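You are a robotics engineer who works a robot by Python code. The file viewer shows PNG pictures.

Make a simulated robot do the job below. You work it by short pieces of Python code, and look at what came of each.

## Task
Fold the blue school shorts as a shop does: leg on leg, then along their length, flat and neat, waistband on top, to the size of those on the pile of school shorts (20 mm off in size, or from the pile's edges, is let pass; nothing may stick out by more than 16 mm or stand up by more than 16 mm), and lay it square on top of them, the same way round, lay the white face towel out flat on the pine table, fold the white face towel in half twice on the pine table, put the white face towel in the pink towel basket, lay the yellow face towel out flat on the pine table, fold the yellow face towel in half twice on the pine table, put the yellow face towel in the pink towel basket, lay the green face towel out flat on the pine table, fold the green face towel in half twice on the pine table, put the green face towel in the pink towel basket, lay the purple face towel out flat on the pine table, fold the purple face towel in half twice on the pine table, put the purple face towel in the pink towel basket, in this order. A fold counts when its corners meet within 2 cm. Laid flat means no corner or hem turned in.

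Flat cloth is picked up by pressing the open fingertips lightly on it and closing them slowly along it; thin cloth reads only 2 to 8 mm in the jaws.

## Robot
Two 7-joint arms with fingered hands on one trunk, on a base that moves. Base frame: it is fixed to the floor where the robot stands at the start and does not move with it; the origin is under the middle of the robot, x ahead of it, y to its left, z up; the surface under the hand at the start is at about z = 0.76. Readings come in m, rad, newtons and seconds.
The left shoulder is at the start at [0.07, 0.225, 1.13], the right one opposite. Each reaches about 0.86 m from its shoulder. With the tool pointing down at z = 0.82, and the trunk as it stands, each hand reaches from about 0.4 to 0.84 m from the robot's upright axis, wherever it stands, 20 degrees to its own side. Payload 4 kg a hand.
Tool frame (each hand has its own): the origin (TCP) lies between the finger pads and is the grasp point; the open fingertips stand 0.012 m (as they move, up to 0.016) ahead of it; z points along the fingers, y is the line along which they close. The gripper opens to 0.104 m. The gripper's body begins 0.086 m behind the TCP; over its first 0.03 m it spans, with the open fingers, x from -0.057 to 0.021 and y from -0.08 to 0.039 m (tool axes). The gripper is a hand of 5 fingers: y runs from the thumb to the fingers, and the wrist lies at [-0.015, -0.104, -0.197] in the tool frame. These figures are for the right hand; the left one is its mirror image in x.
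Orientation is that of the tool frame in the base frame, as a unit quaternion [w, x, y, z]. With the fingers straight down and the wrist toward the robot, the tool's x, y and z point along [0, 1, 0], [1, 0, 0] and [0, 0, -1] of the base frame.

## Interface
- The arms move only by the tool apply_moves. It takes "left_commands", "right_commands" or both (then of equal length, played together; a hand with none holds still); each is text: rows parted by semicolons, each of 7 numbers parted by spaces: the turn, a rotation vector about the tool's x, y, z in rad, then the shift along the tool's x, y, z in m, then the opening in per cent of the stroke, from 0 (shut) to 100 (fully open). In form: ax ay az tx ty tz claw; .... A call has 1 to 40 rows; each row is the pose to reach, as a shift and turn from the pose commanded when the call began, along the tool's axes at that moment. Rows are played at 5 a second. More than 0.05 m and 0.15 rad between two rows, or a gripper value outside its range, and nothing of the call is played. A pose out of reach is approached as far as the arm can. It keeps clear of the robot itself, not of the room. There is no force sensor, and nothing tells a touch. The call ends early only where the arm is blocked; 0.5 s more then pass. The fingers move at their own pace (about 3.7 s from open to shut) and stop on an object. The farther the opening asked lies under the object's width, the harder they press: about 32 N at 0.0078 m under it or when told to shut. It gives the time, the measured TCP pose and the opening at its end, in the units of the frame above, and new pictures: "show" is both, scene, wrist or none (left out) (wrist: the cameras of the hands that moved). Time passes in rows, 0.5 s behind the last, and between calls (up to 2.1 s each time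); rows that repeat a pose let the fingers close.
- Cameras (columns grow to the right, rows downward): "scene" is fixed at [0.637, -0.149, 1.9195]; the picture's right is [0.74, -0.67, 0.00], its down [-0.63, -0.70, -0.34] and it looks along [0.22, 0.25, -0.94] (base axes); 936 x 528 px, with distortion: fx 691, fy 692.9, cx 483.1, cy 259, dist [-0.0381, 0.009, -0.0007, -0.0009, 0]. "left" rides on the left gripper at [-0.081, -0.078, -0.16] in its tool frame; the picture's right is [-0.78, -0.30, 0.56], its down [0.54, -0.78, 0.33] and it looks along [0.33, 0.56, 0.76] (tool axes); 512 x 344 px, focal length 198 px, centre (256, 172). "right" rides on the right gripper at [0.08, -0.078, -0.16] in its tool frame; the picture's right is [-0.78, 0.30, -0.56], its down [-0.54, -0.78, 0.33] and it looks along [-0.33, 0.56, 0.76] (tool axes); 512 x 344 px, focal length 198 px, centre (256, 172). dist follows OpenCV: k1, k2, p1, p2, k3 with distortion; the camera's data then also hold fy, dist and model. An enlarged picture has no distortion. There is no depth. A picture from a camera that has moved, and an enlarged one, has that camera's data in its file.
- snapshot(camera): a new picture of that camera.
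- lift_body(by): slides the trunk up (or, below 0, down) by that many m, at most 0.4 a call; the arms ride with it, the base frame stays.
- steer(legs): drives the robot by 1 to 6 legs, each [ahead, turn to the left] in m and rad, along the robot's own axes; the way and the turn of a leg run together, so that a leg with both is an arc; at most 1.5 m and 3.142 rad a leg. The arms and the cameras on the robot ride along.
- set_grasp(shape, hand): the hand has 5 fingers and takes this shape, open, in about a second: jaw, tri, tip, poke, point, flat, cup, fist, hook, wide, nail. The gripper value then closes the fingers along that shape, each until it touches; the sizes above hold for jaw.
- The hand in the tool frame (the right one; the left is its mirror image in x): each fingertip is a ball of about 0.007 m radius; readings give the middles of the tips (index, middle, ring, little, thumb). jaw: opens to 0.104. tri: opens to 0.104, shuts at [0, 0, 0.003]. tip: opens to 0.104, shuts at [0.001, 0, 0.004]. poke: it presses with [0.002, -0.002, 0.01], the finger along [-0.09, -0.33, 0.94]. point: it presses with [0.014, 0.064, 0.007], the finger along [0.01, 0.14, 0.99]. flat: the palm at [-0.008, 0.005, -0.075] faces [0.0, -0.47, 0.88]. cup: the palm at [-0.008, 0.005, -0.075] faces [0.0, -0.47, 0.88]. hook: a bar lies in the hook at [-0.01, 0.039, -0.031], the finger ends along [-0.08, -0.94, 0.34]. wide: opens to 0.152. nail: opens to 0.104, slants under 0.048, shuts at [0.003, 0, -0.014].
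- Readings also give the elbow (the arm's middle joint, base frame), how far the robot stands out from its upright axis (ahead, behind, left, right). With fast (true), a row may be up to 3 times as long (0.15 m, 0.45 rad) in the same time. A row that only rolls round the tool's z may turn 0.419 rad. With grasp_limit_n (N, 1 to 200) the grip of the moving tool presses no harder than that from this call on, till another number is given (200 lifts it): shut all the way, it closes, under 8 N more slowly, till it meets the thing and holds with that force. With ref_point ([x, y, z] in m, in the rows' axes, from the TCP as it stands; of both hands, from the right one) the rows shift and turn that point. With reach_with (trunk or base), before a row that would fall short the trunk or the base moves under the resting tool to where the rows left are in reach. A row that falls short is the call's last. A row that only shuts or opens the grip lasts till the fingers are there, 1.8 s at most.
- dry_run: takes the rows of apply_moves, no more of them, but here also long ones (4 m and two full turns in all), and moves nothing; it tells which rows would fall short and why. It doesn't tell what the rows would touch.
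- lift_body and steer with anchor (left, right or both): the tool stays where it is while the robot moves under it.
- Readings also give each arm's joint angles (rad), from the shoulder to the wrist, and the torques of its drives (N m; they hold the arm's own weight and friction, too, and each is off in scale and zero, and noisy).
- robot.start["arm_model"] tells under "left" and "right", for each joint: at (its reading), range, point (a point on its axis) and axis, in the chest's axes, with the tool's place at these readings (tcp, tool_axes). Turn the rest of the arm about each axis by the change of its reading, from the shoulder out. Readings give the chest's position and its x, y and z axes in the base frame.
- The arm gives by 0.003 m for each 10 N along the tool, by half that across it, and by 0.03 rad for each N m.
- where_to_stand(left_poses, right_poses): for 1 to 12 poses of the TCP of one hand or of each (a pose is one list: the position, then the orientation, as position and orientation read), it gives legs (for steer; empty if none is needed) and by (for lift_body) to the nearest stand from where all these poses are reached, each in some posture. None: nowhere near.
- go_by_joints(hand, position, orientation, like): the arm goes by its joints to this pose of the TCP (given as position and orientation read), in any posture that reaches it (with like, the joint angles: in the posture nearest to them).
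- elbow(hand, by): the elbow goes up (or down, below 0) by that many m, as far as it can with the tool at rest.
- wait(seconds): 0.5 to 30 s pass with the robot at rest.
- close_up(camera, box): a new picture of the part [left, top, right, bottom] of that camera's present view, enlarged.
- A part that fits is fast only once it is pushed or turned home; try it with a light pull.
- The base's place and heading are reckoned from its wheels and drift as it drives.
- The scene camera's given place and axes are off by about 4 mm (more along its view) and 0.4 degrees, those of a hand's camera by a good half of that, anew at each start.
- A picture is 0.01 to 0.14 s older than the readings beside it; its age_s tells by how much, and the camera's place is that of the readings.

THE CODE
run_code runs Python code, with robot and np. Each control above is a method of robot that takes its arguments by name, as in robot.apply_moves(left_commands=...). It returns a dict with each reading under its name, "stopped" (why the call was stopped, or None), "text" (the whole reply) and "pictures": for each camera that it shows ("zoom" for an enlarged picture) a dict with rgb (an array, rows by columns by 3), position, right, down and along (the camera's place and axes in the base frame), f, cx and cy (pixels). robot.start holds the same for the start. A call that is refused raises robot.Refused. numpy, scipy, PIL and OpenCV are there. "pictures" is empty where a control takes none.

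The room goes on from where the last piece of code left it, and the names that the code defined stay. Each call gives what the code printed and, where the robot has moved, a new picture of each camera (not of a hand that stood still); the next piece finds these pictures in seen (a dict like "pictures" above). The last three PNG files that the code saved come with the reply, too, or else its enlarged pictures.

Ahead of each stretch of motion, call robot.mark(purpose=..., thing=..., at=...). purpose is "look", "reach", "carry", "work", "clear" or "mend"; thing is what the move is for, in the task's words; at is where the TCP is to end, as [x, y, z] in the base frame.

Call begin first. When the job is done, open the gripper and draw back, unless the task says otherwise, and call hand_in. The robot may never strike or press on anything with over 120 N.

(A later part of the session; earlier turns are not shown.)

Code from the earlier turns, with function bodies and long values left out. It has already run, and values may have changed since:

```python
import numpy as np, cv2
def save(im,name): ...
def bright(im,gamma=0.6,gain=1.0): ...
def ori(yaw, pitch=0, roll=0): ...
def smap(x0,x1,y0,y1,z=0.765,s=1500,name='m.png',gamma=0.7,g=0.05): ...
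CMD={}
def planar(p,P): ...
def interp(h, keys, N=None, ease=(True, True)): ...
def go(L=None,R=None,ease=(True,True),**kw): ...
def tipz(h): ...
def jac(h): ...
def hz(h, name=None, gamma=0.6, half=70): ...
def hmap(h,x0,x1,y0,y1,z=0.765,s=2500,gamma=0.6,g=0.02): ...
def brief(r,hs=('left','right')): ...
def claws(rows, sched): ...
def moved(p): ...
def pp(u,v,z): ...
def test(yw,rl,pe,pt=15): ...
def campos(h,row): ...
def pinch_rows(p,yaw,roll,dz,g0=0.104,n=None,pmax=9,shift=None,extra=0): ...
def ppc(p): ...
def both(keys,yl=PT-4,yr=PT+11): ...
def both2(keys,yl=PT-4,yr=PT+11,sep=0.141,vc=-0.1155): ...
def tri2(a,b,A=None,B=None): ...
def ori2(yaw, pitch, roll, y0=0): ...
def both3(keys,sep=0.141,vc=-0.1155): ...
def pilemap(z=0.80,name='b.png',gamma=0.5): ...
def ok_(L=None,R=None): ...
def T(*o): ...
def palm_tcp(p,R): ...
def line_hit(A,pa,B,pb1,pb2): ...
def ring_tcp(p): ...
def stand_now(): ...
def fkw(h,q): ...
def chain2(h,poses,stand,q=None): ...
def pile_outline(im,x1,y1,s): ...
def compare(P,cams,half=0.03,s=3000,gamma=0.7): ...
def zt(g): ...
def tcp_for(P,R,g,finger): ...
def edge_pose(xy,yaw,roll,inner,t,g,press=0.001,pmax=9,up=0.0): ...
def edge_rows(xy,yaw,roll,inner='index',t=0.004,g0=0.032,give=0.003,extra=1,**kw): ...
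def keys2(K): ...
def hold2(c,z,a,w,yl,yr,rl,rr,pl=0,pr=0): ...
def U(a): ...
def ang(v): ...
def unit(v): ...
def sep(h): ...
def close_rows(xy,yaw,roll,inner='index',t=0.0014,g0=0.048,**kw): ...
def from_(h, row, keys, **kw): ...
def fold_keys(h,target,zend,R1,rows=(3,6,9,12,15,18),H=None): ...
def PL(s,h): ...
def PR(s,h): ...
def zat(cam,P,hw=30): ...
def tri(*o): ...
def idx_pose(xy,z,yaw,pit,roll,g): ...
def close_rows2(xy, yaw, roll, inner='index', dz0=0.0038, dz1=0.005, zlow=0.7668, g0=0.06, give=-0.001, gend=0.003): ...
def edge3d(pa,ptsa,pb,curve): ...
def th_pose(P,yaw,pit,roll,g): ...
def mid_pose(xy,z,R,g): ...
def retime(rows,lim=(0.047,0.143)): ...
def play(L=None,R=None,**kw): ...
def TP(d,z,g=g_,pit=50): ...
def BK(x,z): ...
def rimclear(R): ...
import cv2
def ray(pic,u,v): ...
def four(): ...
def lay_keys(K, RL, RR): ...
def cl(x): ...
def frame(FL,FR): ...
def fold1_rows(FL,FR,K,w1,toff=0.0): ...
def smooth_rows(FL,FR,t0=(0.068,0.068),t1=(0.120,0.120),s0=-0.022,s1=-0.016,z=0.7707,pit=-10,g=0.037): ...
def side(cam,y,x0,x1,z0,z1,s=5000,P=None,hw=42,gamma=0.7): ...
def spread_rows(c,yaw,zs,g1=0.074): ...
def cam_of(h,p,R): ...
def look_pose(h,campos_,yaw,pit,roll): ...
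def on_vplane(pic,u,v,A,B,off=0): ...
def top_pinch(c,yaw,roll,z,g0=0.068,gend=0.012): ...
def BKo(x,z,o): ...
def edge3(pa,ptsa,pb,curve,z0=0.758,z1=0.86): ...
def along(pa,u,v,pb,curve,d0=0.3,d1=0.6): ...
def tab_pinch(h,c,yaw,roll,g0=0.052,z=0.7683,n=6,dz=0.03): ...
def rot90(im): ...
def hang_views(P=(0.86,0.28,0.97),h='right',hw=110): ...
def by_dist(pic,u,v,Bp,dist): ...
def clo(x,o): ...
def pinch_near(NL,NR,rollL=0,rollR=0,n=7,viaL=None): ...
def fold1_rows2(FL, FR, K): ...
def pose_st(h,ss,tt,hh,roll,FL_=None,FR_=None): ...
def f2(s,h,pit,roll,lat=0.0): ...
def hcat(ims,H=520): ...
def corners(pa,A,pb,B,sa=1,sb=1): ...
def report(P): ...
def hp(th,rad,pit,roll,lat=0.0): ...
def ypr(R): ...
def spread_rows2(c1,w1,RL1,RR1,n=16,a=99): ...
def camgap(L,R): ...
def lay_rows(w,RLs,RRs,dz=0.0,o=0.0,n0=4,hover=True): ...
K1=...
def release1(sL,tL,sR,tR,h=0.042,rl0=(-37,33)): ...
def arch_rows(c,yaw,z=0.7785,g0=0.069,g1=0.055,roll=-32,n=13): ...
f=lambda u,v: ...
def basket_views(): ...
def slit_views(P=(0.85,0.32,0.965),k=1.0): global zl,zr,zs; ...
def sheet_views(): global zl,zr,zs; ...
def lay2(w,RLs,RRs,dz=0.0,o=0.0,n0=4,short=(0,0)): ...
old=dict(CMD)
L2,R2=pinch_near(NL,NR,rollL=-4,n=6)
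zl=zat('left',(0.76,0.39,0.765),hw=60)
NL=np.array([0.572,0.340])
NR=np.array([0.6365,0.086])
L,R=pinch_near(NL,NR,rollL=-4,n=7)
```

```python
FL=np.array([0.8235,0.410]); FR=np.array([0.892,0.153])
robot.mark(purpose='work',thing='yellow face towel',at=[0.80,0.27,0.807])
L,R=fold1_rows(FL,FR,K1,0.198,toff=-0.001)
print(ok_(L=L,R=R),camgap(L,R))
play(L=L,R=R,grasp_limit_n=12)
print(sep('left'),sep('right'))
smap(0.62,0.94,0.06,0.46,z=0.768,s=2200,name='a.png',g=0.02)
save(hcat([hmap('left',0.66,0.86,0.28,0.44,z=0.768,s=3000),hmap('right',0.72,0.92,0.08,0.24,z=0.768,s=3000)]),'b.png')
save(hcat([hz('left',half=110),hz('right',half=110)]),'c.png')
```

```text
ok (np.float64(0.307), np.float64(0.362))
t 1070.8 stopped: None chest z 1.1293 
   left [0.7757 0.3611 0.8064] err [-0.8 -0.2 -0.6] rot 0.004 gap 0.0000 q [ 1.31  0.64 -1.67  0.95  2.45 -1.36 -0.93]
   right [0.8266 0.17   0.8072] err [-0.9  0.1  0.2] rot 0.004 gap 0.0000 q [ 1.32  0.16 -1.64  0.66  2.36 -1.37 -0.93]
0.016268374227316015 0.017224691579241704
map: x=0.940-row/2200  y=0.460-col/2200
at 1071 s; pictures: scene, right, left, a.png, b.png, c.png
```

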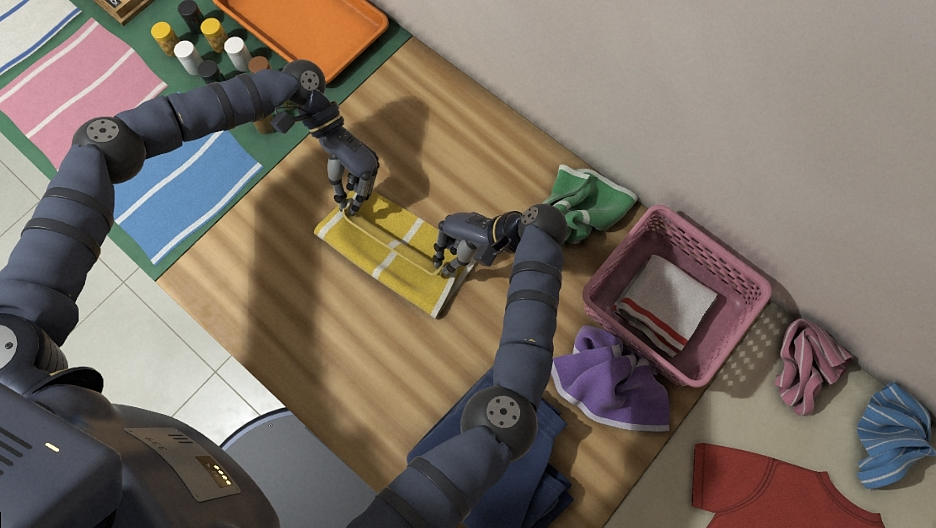

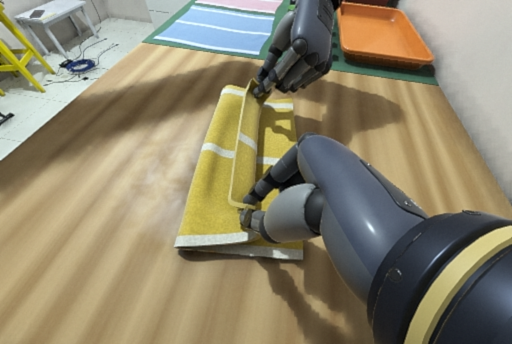

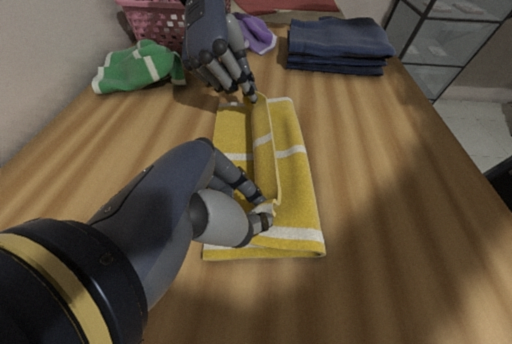

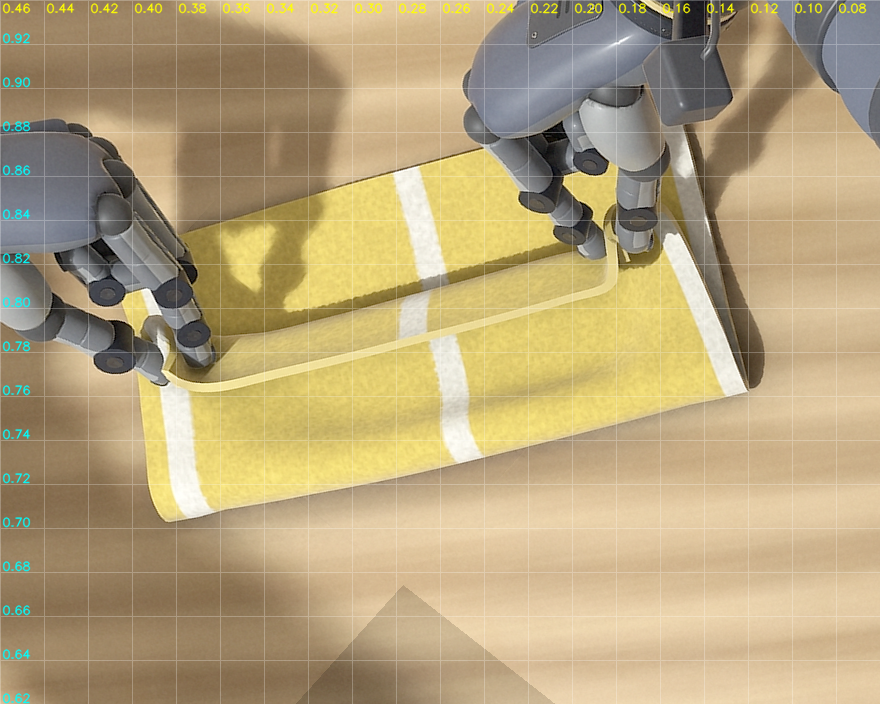

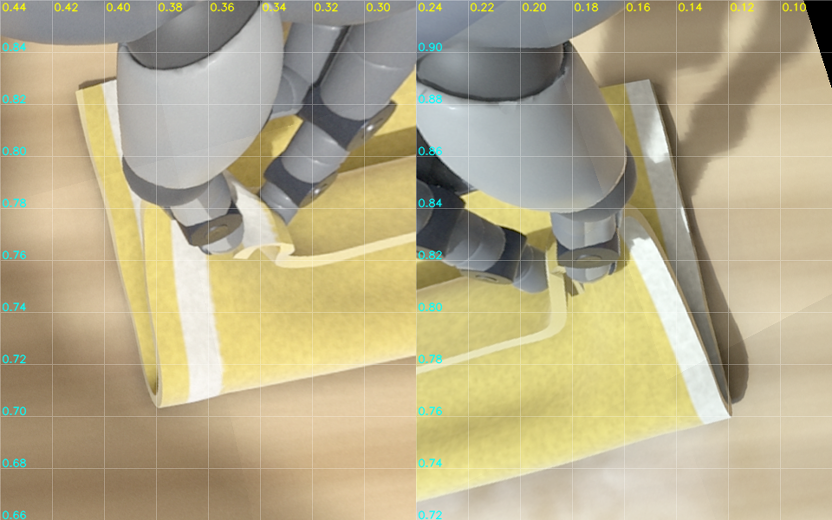

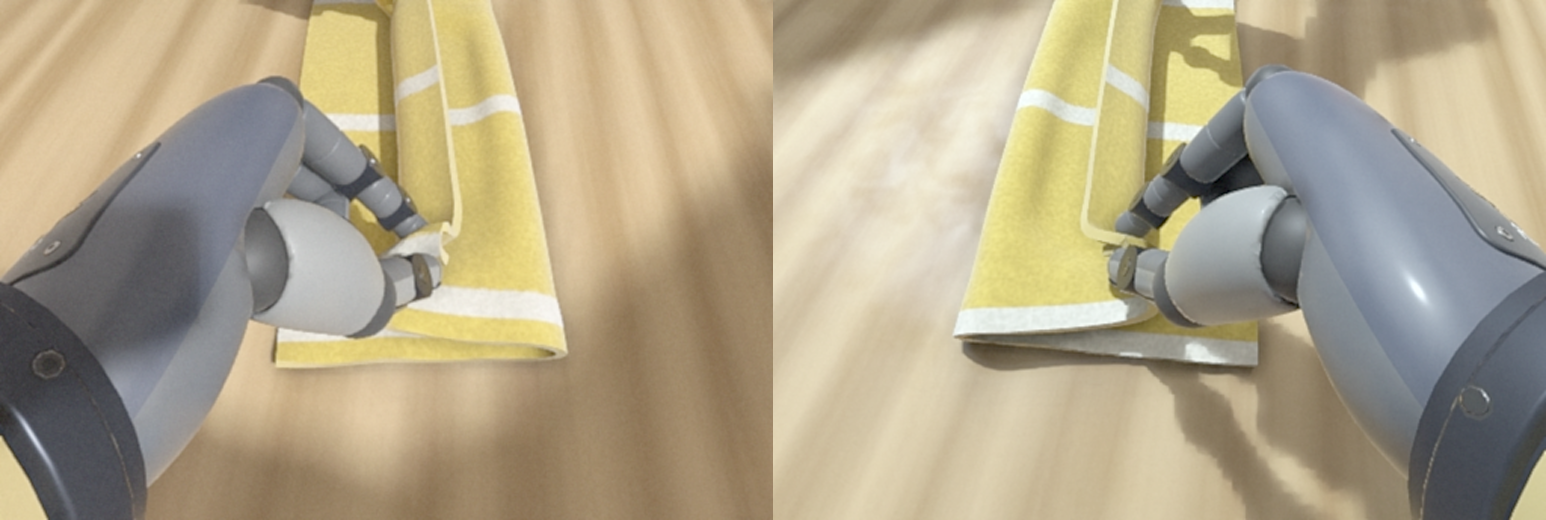

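```python
robot.mark(purpose='clear',thing='yellow face towel',at=[0.82,0.27,0.86])
L,R=release1(-0.066,0.100,-0.057,-0.102)
print(ok_(L=L,R=R),camgap(L,R))
play(L=L,R=R,grasp_limit_n=12)
def fold_views():
    smap(0.62,0.94,0.06,0.46,z=0.768,s=2200,name='a.png',g=0.02)
    save(hcat([hmap('left',0.66,0.86,0.28,0.44,z=0.768,s=3000),hmap('right',0.72,0.92,0.08,0.24,z=0.768,s=3000)]),'b.png')
    save(hcat([hz('left',half=110),hz('right',half=110)]),'c.png')
fold_views()
```

```text
ok (np.float64(0.347), np.float64(0.347))
t 1074.7 stopped: None chest z 1.1297 
   left [0.7826 0.3751 0.861 ] err [-0.4 -0.3 -1. ] rot 0.006 gap 0.0378 q [ 1.51  0.9  -1.71  1.5   2.12 -0.98 -0.79]
   right [0.8481 0.1633 0.8615] err [-0.9  0.3 -0.5] rot 0.003 gap 0.0388 q [ 1.53  0.4  -1.74  1.22  2.16 -0.97 -0.79]
map: x=0.940-row/2200  y=0.460-col/2200
at 1075 s; pictures: scene, right, left, a.png, b.png, c.png
```

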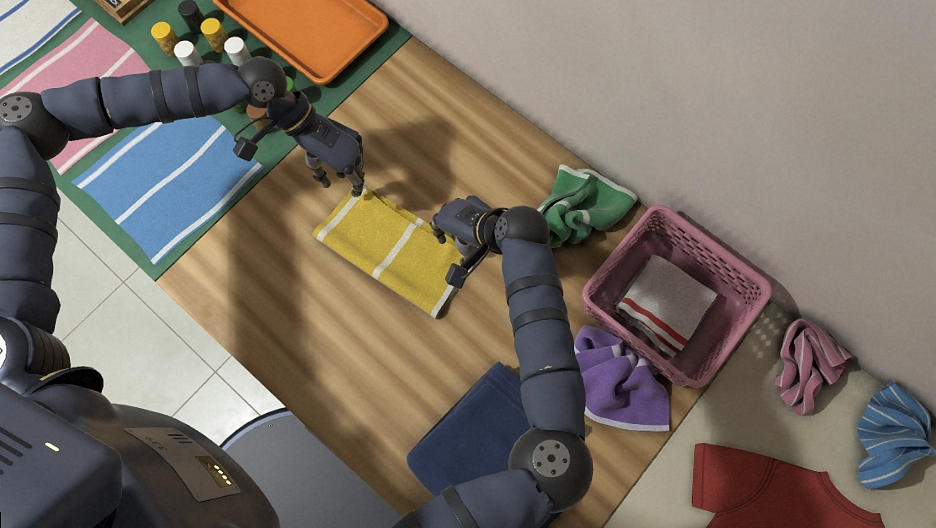

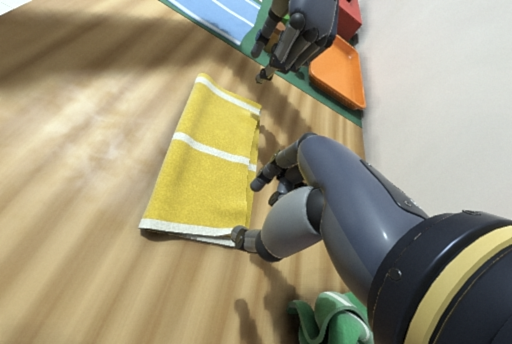

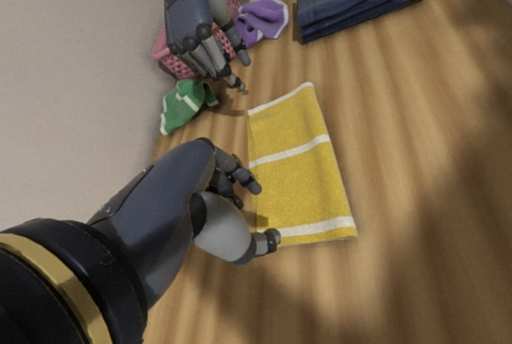

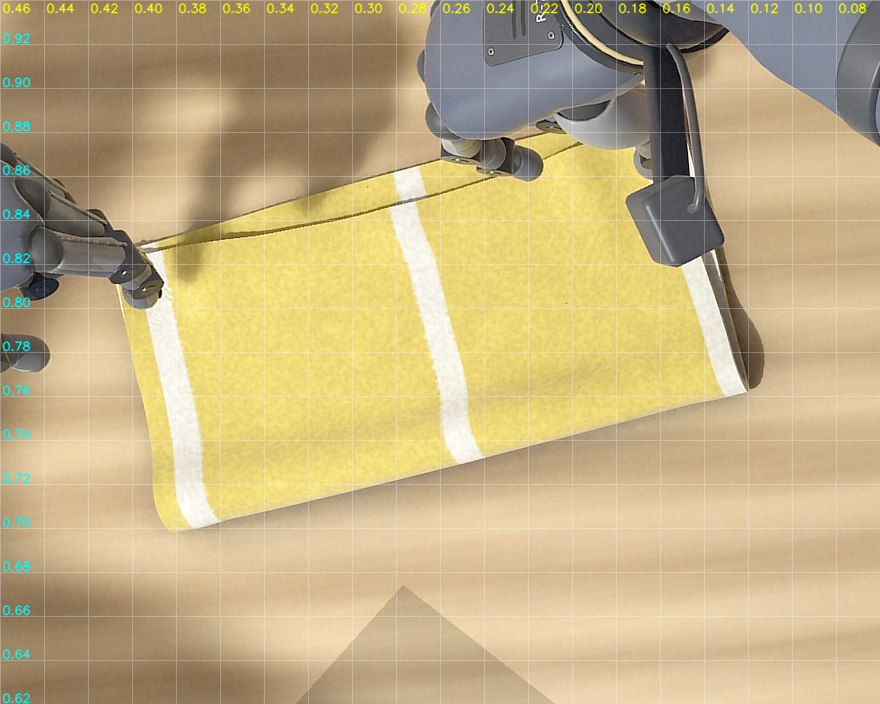

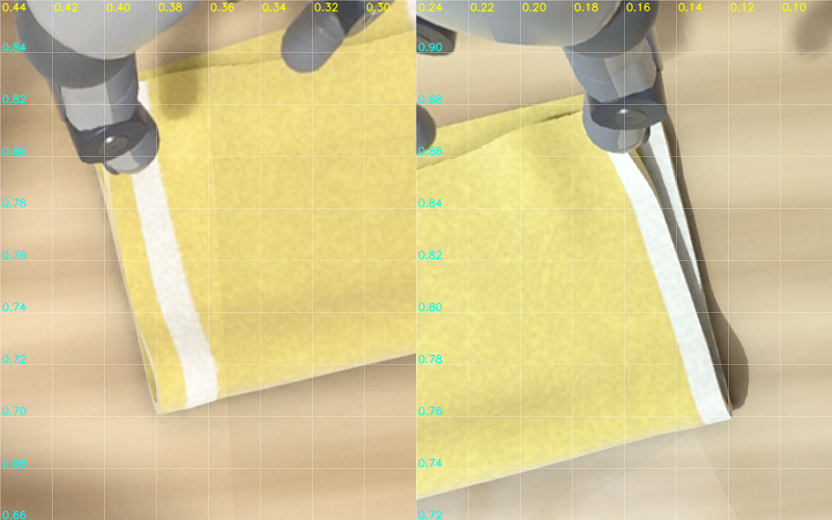

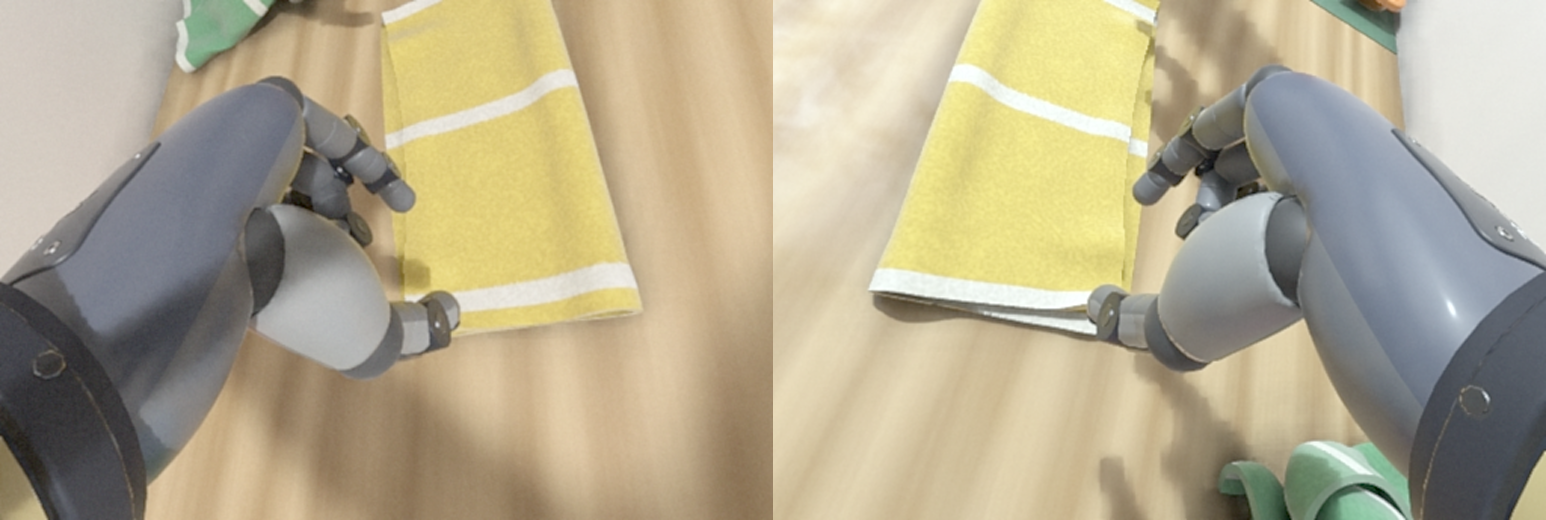

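```python
a2=-75.5; E0=np.array([0.7625,0.394]); E1=np.array([0.8245,0.1345])
C=close_rows2(E0+0.058*U(a2),a2,3)
robot.mark(purpose='reach',thing='yellow face towel',at=C[0][0].round(3).tolist())
L=interp('left',[(8,C[0][0]+[0,0,0.05],C[0][1],58)])
R=interp('right',[(8,(0.84,0.02,0.905),ori(98,10,-3),60)])
print(ok_(L=L,R=R),camgap(L,R))
play(L=L,R=R,grasp_limit_n=12)
smap(0.62,0.94,0.06,0.46,z=0.768,s=2200,name='a.png',g=0.02)
save(hcat([hmap('left',0.66,0.86,0.28,0.44,z=0.768,s=3000),hmap('right',0.72,0.92,0.08,0.24,z=0.768,s=3000)]),'b.png')
zs=zat('scene',(0.87,0.16,0.77),hw=30); save(bright(zs['rgb'],0.8),'c.png')
```

```text
ok (np.float64(0.355), np.float64(0.547))
t 1076.7 stopped: None chest z 1.1296 
   left [0.7666 0.3752 0.8206] err [-0.7  0.  -0.9] rot 0.005 gap 0.0597 q [ 1.4   0.96 -1.68  1.6   2.07 -0.88 -1.13]
   right [0.8393 0.0199 0.9052] err [-0.7 -0.1  0.2] rot 0.007 gap 0.0616 q [ 1.5   0.89 -1.61  1.56  2.23 -0.98 -1.16]
map: x=0.940-row/2200  y=0.460-col/2200
at 1077 s; pictures: scene, right, left, a.png, b.png, c.png
```

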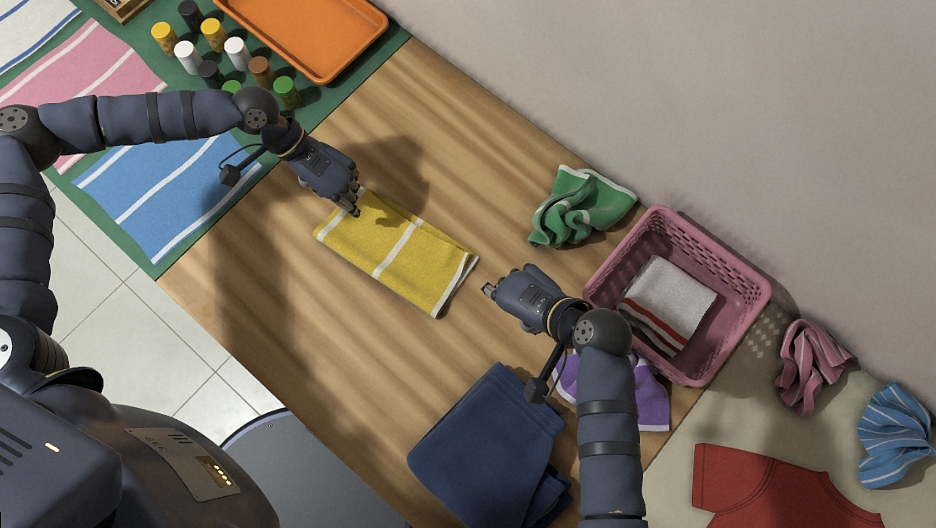

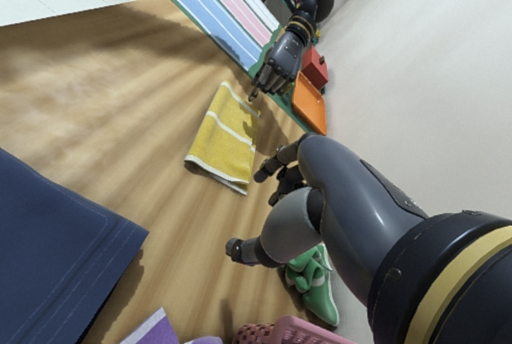

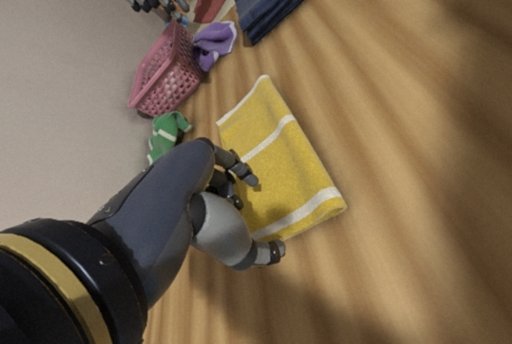

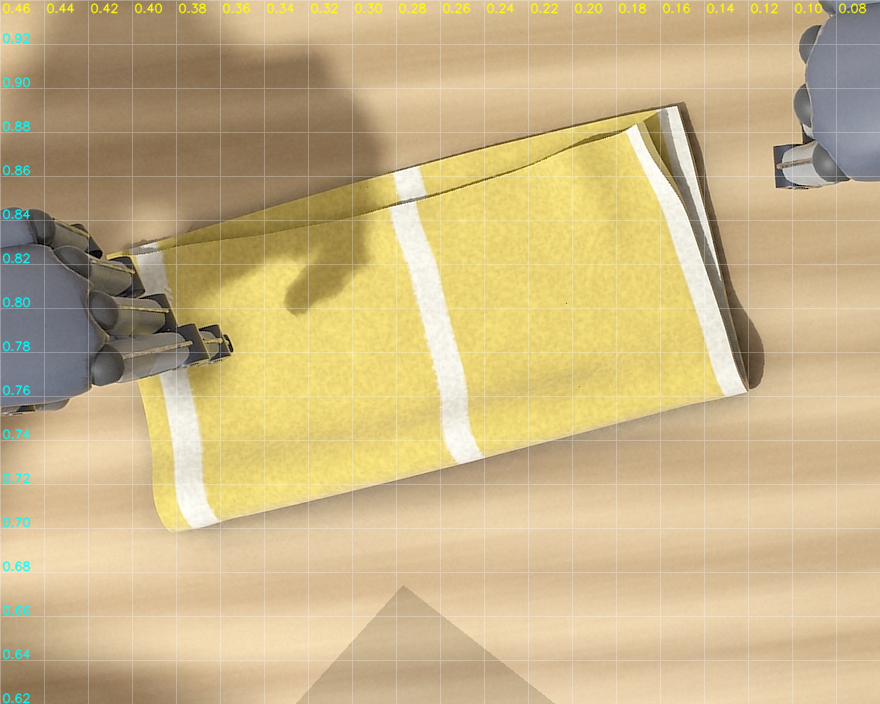

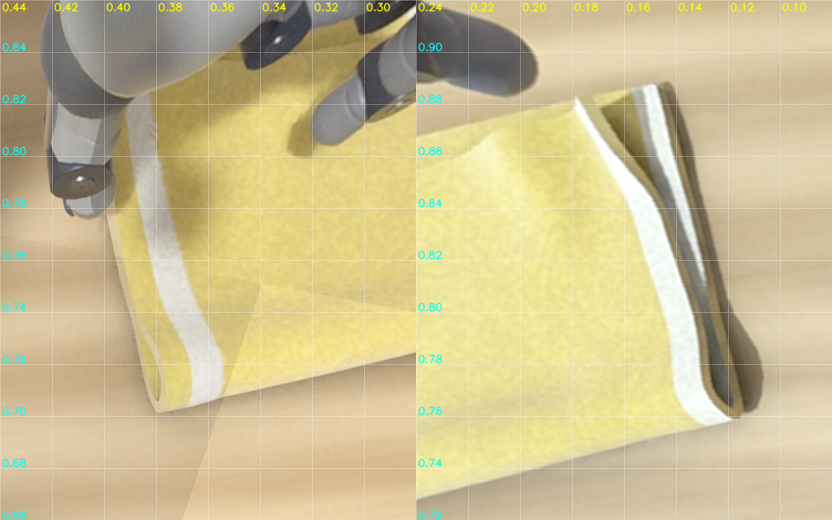

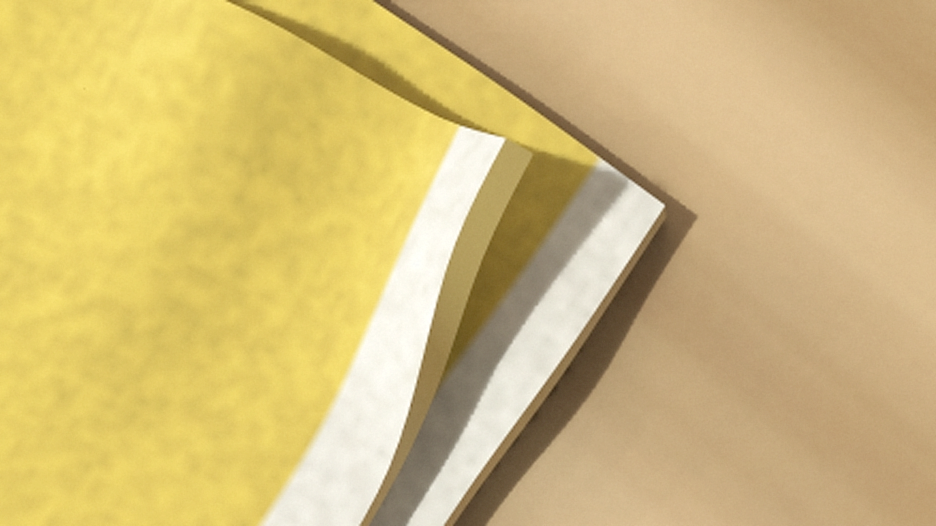

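```python
zr=zat('right',(0.87,0.16,0.77),hw=42); save(cv2.resize(bright(zr['rgb'],0.8),None,fx=2,fy=2,interpolation=cv2.INTER_CUBIC),'a.png')
zl=zat('left',(0.86,0.18,0.77),hw=42); save(cv2.resize(bright(zl['rgb'],0.7),None,fx=2,fy=2,interpolation=cv2.INTER_CUBIC),'b.png')
```

```text
at 1077 s; pictures: a.png, b.png
```

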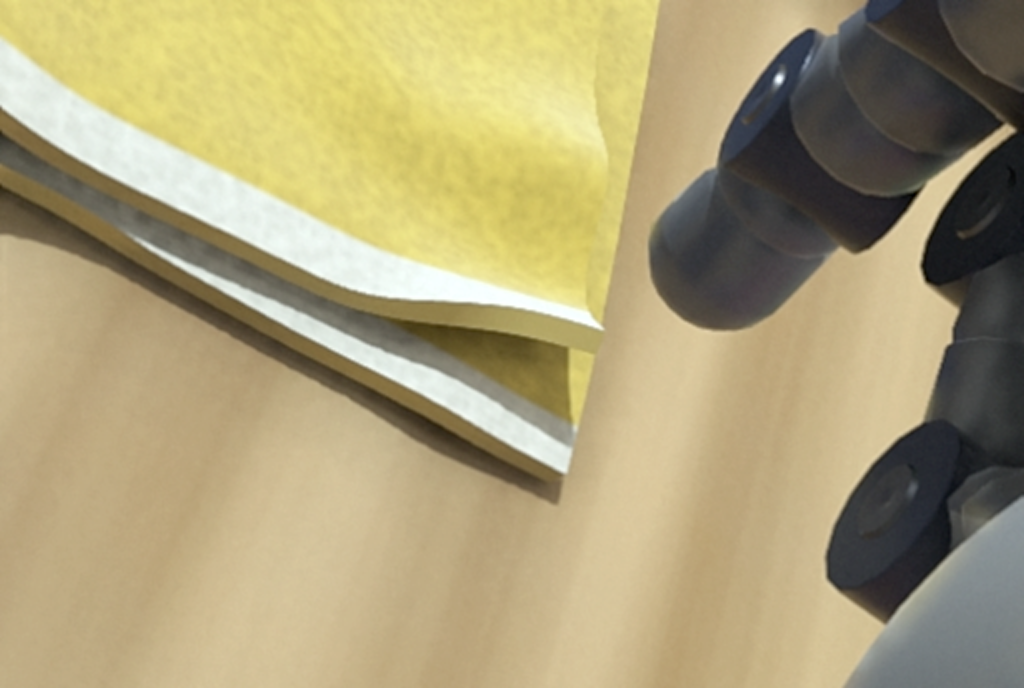

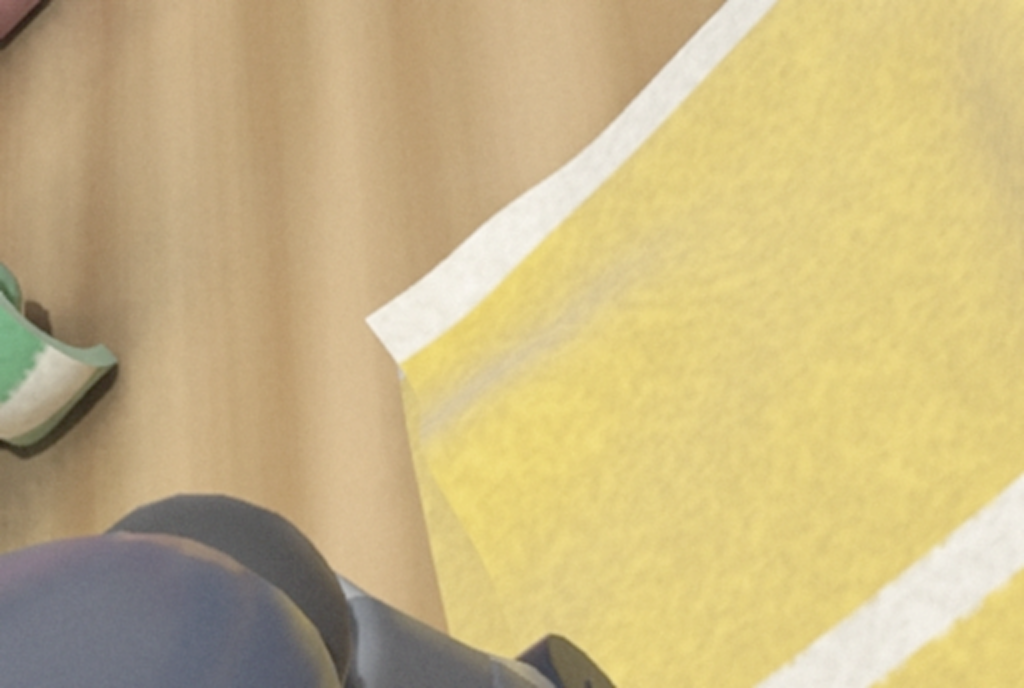

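```python
T=tri((zs,503,138),(zr,302,164),(zl,183,160)); Bc=tri((zs,665,206),(zr,284,237)); print(T,Bc,T[0]-Bc[0],np.linalg.norm(T[0]-Bc[0]))
print(tri((zs,503,138),(zr,302,164)))
```

```text
(array([0.8801, 0.1675, 0.7803]), np.float64(0.0021932085483531067)) (array([0.8924, 0.1542, 0.761 ]), np.float64(0.0009772495902752045)) [-0.0122  0.0133  0.0193] 0.02647741633843116
(array([0.88  , 0.1683, 0.778 ]), np.float64(0.0012082247445905742))
at 1077 s; pictures: none, as the robot has not moved
```

```python
robot.mark(purpose='work',thing='yellow face towel',at=[0.885,0.14,0.785])
g=0.05; P=lambda xy,z: idx_pose(xy,z,100,-18,-4,g)
R=interp('right',[(6,*P((0.857,0.214),0.805),48),(10,*P((0.858,0.214),0.7757),48),(19,*P((0.880,0.170),0.7752),48),(21,*P((0.881,0.167),0.787),48),(25,*P((0.875,0.13),0.83),54)])
L=interp('left',[(3,C[0][0]+[0,0,0.015],C[0][1],58),(6,C[0][0],C[0][1],58)])
print(ok_(L=L,R=R),camgap(L+[L[-1]]*19,R))
play(L=L,R=R,grasp_limit_n=12)
smap(0.62,0.94,0.06,0.46,z=0.768,s=2200,name='a.png',g=0.02)
save(hcat([hmap('left',0.66,0.86,0.28,0.44,z=0.768,s=3000),hmap('right',0.72,0.92,0.08,0.24,z=0.768,s=3000)]),'b.png')
zr=zat('right',(0.87,0.16,0.77),hw=50); save(cv2.resize(bright(zr['rgb'],0.8),None,fx=2,fy=2,interpolation=cv2.INTER_CUBIC),'c.png')
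```

```text
ok (np.float64(0.317), np.float64(0.41))
t 1082.2 stopped: None chest z 1.129 
   left [0.7675 0.3742 0.7739] err [ 0.2 -1.   2.4] rot 0.007 gap 0.0597 q [ 1.32  0.93 -1.7   1.53  2.09 -0.8  -1.22]
   right [0.8789 0.0994 0.8434] err [-0.6  0.   0.2] rot 0.004 gap 0.0555 q [ 1.63  0.4  -1.89  1.27  1.92 -1.02 -0.84]
map: x=0.940-row/2200  y=0.460-col/2200
at 1082 s; pictures: scene, right, left, a.png, b.png, c.png
```

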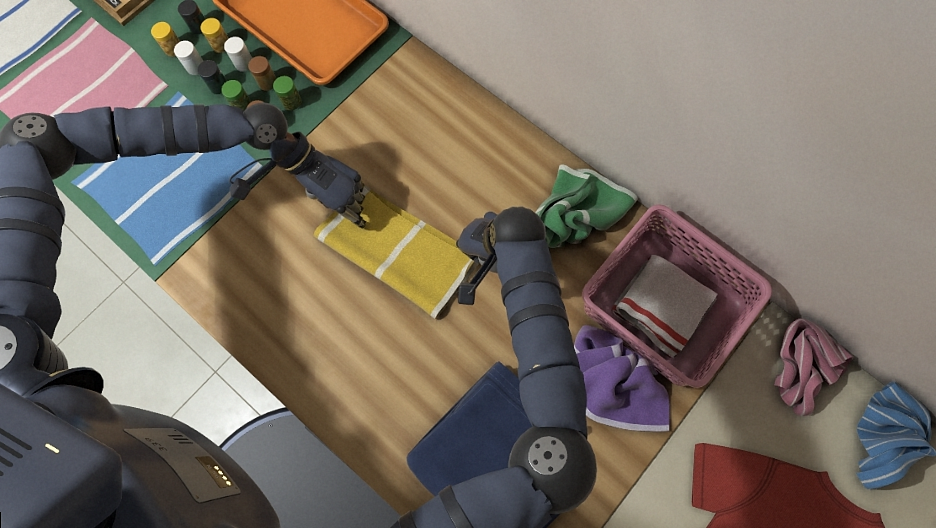

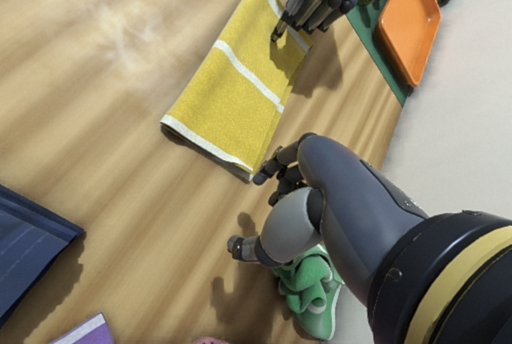

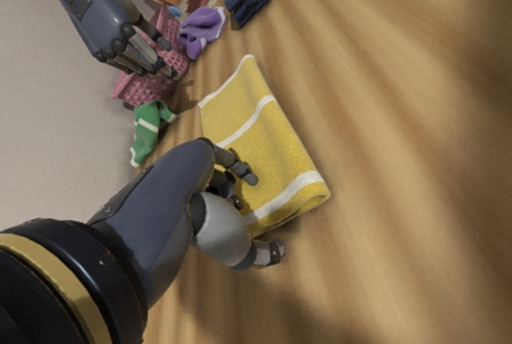

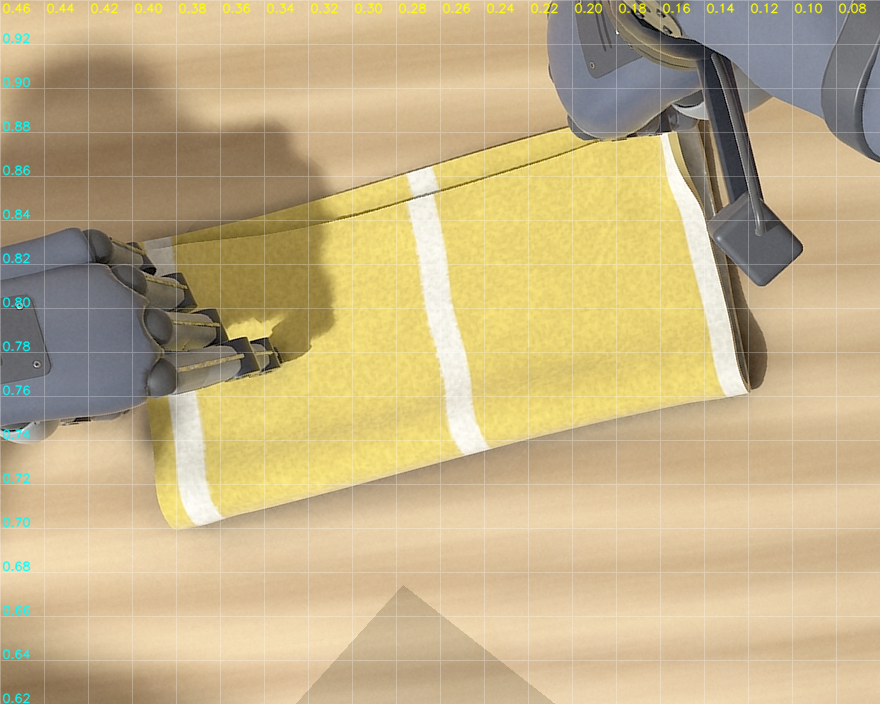

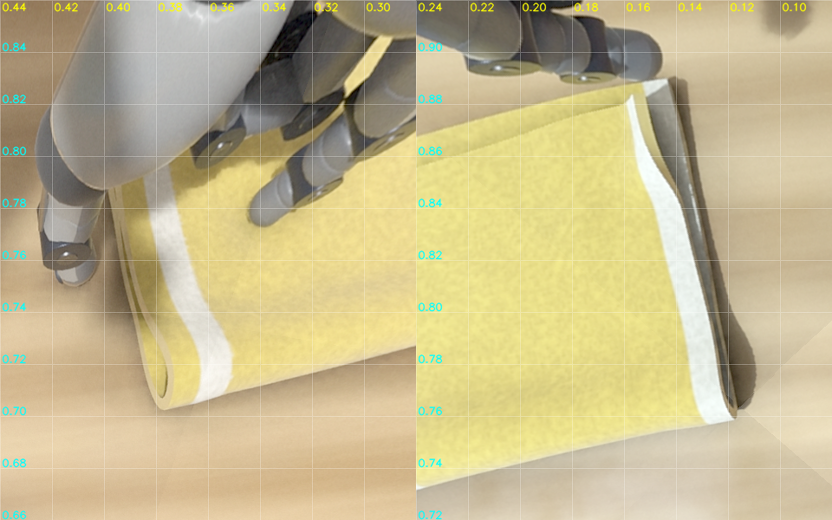

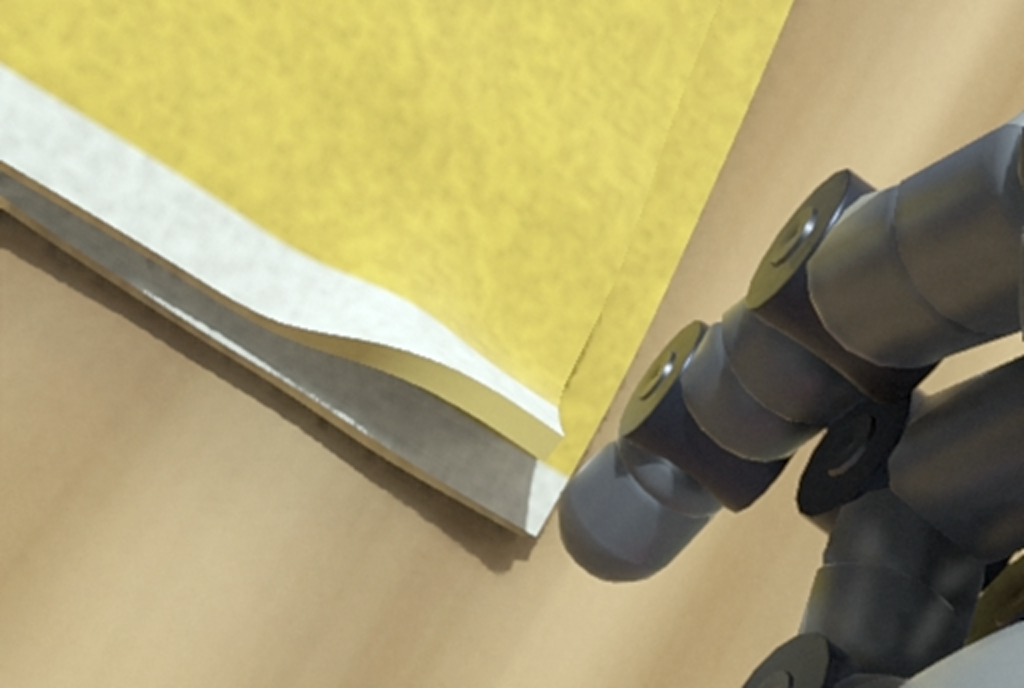

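```python
robot.mark(purpose='reach',thing='yellow face towel',at=[0.776,0.345,0.80])
L=C[1:]+from_('left',C[-1],[(4,C[-1][0]+np.r_[0.008*U(a2),0.03],None,0)])
R=interp('right',[(12,(0.835,-0.075,0.925),ori(98,12,-3),66)])
print(ok_(L=L,R=R),camgap(L,R+[R[-1]]*(len(L)-len(R))))
play(L=L,R=R,grasp_limit_n=12)
print(sep('left'))
smap(0.62,0.94,0.06,0.46,z=0.768,s=2200,name='a.png',g=0.02)
save(hz('left',half=100),'b.png')
```

```text
ok (np.float64(0.412), np.float64(0.645))
t 1085.9 stopped: None chest z 1.1282 
   left [0.776  0.3393 0.8041] err [-0.5 -0.3 -0.2] rot 0.004 gap 0.0023 q [ 1.23  0.93 -1.56  1.53  2.25 -0.81 -1.34]
   right [ 0.8342 -0.0751  0.9248] err [-0.8 -0.1 -0.2] rot 0.003 gap 0.0680 q [ 1.54  1.09 -1.62  1.54  2.37 -1.14 -1.35]
0.01890872814337337
map: x=0.940-row/2200  y=0.460-col/2200
at 1086 s; pictures: scene, right, left, a.png, b.png
```

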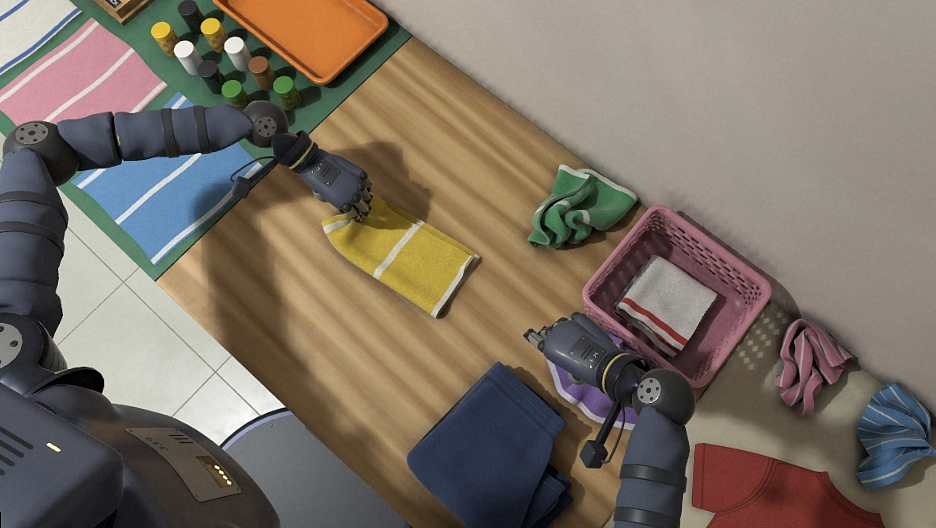

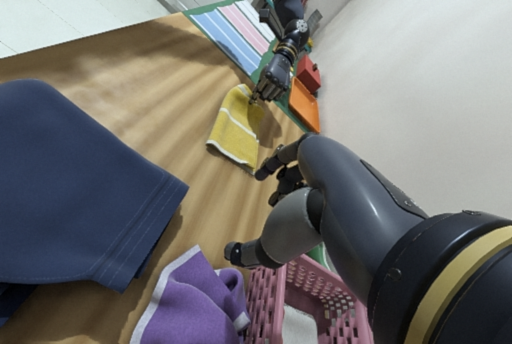

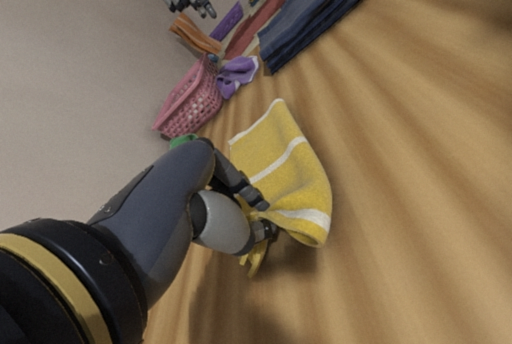

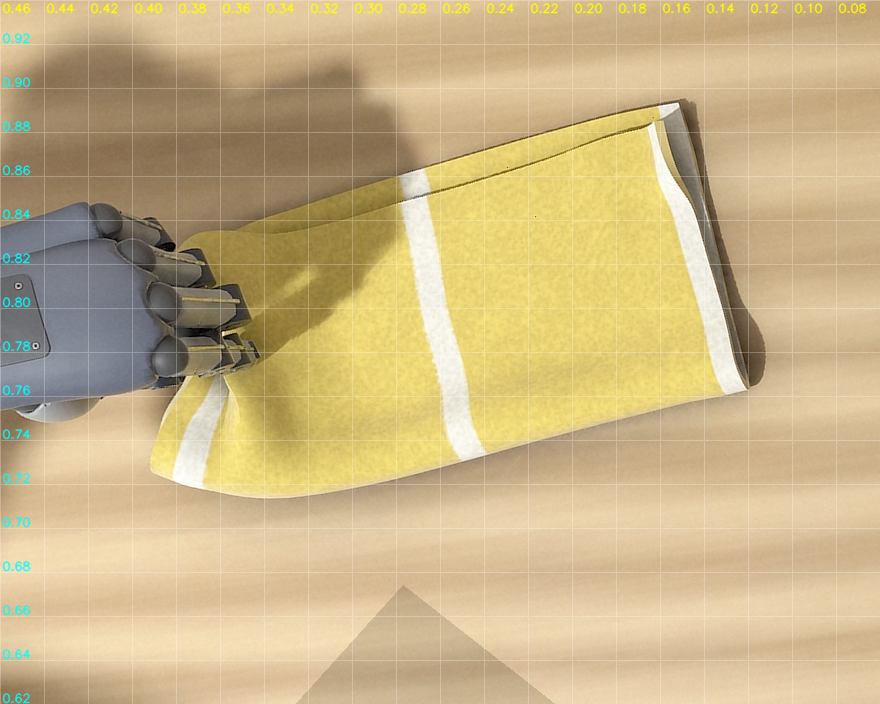

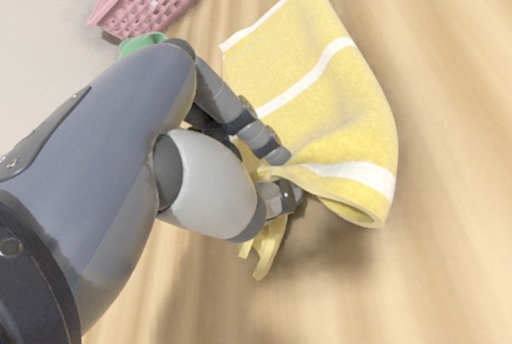

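```python
a2=-76.0; E1=np.array([0.8285,0.136])
robot.mark(purpose='work',thing='yellow face towel',at=f2(-0.04,0.047,-32,16)[0].round(3).tolist())
L=interp('left',[(3,*f2(-0.178,0.068,-4,8),0),(7,*f2(-0.134,0.097,-14,12),0),(10,*f2(-0.106,0.078,-24,15),0),(13,*f2(-0.084,0.057,-30,16),0),(18,*f2(-0.048,0.048,-32,16),0)])
print(ok_(L=L),camgap(L,[tuple(CMD['right'])]*len(L)))
play(L=L,grasp_limit_n=12)
print(sep('left'))
def f2_views():
    smap(0.70,0.94,0.08,0.34,z=0.772,s=3000,name='a.png',g=0.02)
    save(hcat([hmap('left',0.70,0.92,0.09,0.31,z=0.770,s=2800),hmap('right',0.70,0.92,0.09,0.31,z=0.770,s=2800)]),'b.png')
    zr=zat('right',(0.82,0.18,0.78),hw=60); save(hcat([hz('left',half=100),bright(zr['rgb'],0.7)]),'c.png')
f2_views()
```

```text
ok (np.float64(0.35), np.float64(0.35))
t 1090.0 stopped: None chest z 1.1291 
   left [0.8166 0.1822 0.8125] err [-0.3 -0.4 -0.5] rot 0.007 gap 0.0000 q [ 1.67  0.14 -2.01  1.47  1.42 -1.03 -0.08]
0.017135051794494236
map: x=0.940-row/3000  y=0.340-col/3000
at 1090 s; pictures: scene, left, a.png, b.png, c.png
```

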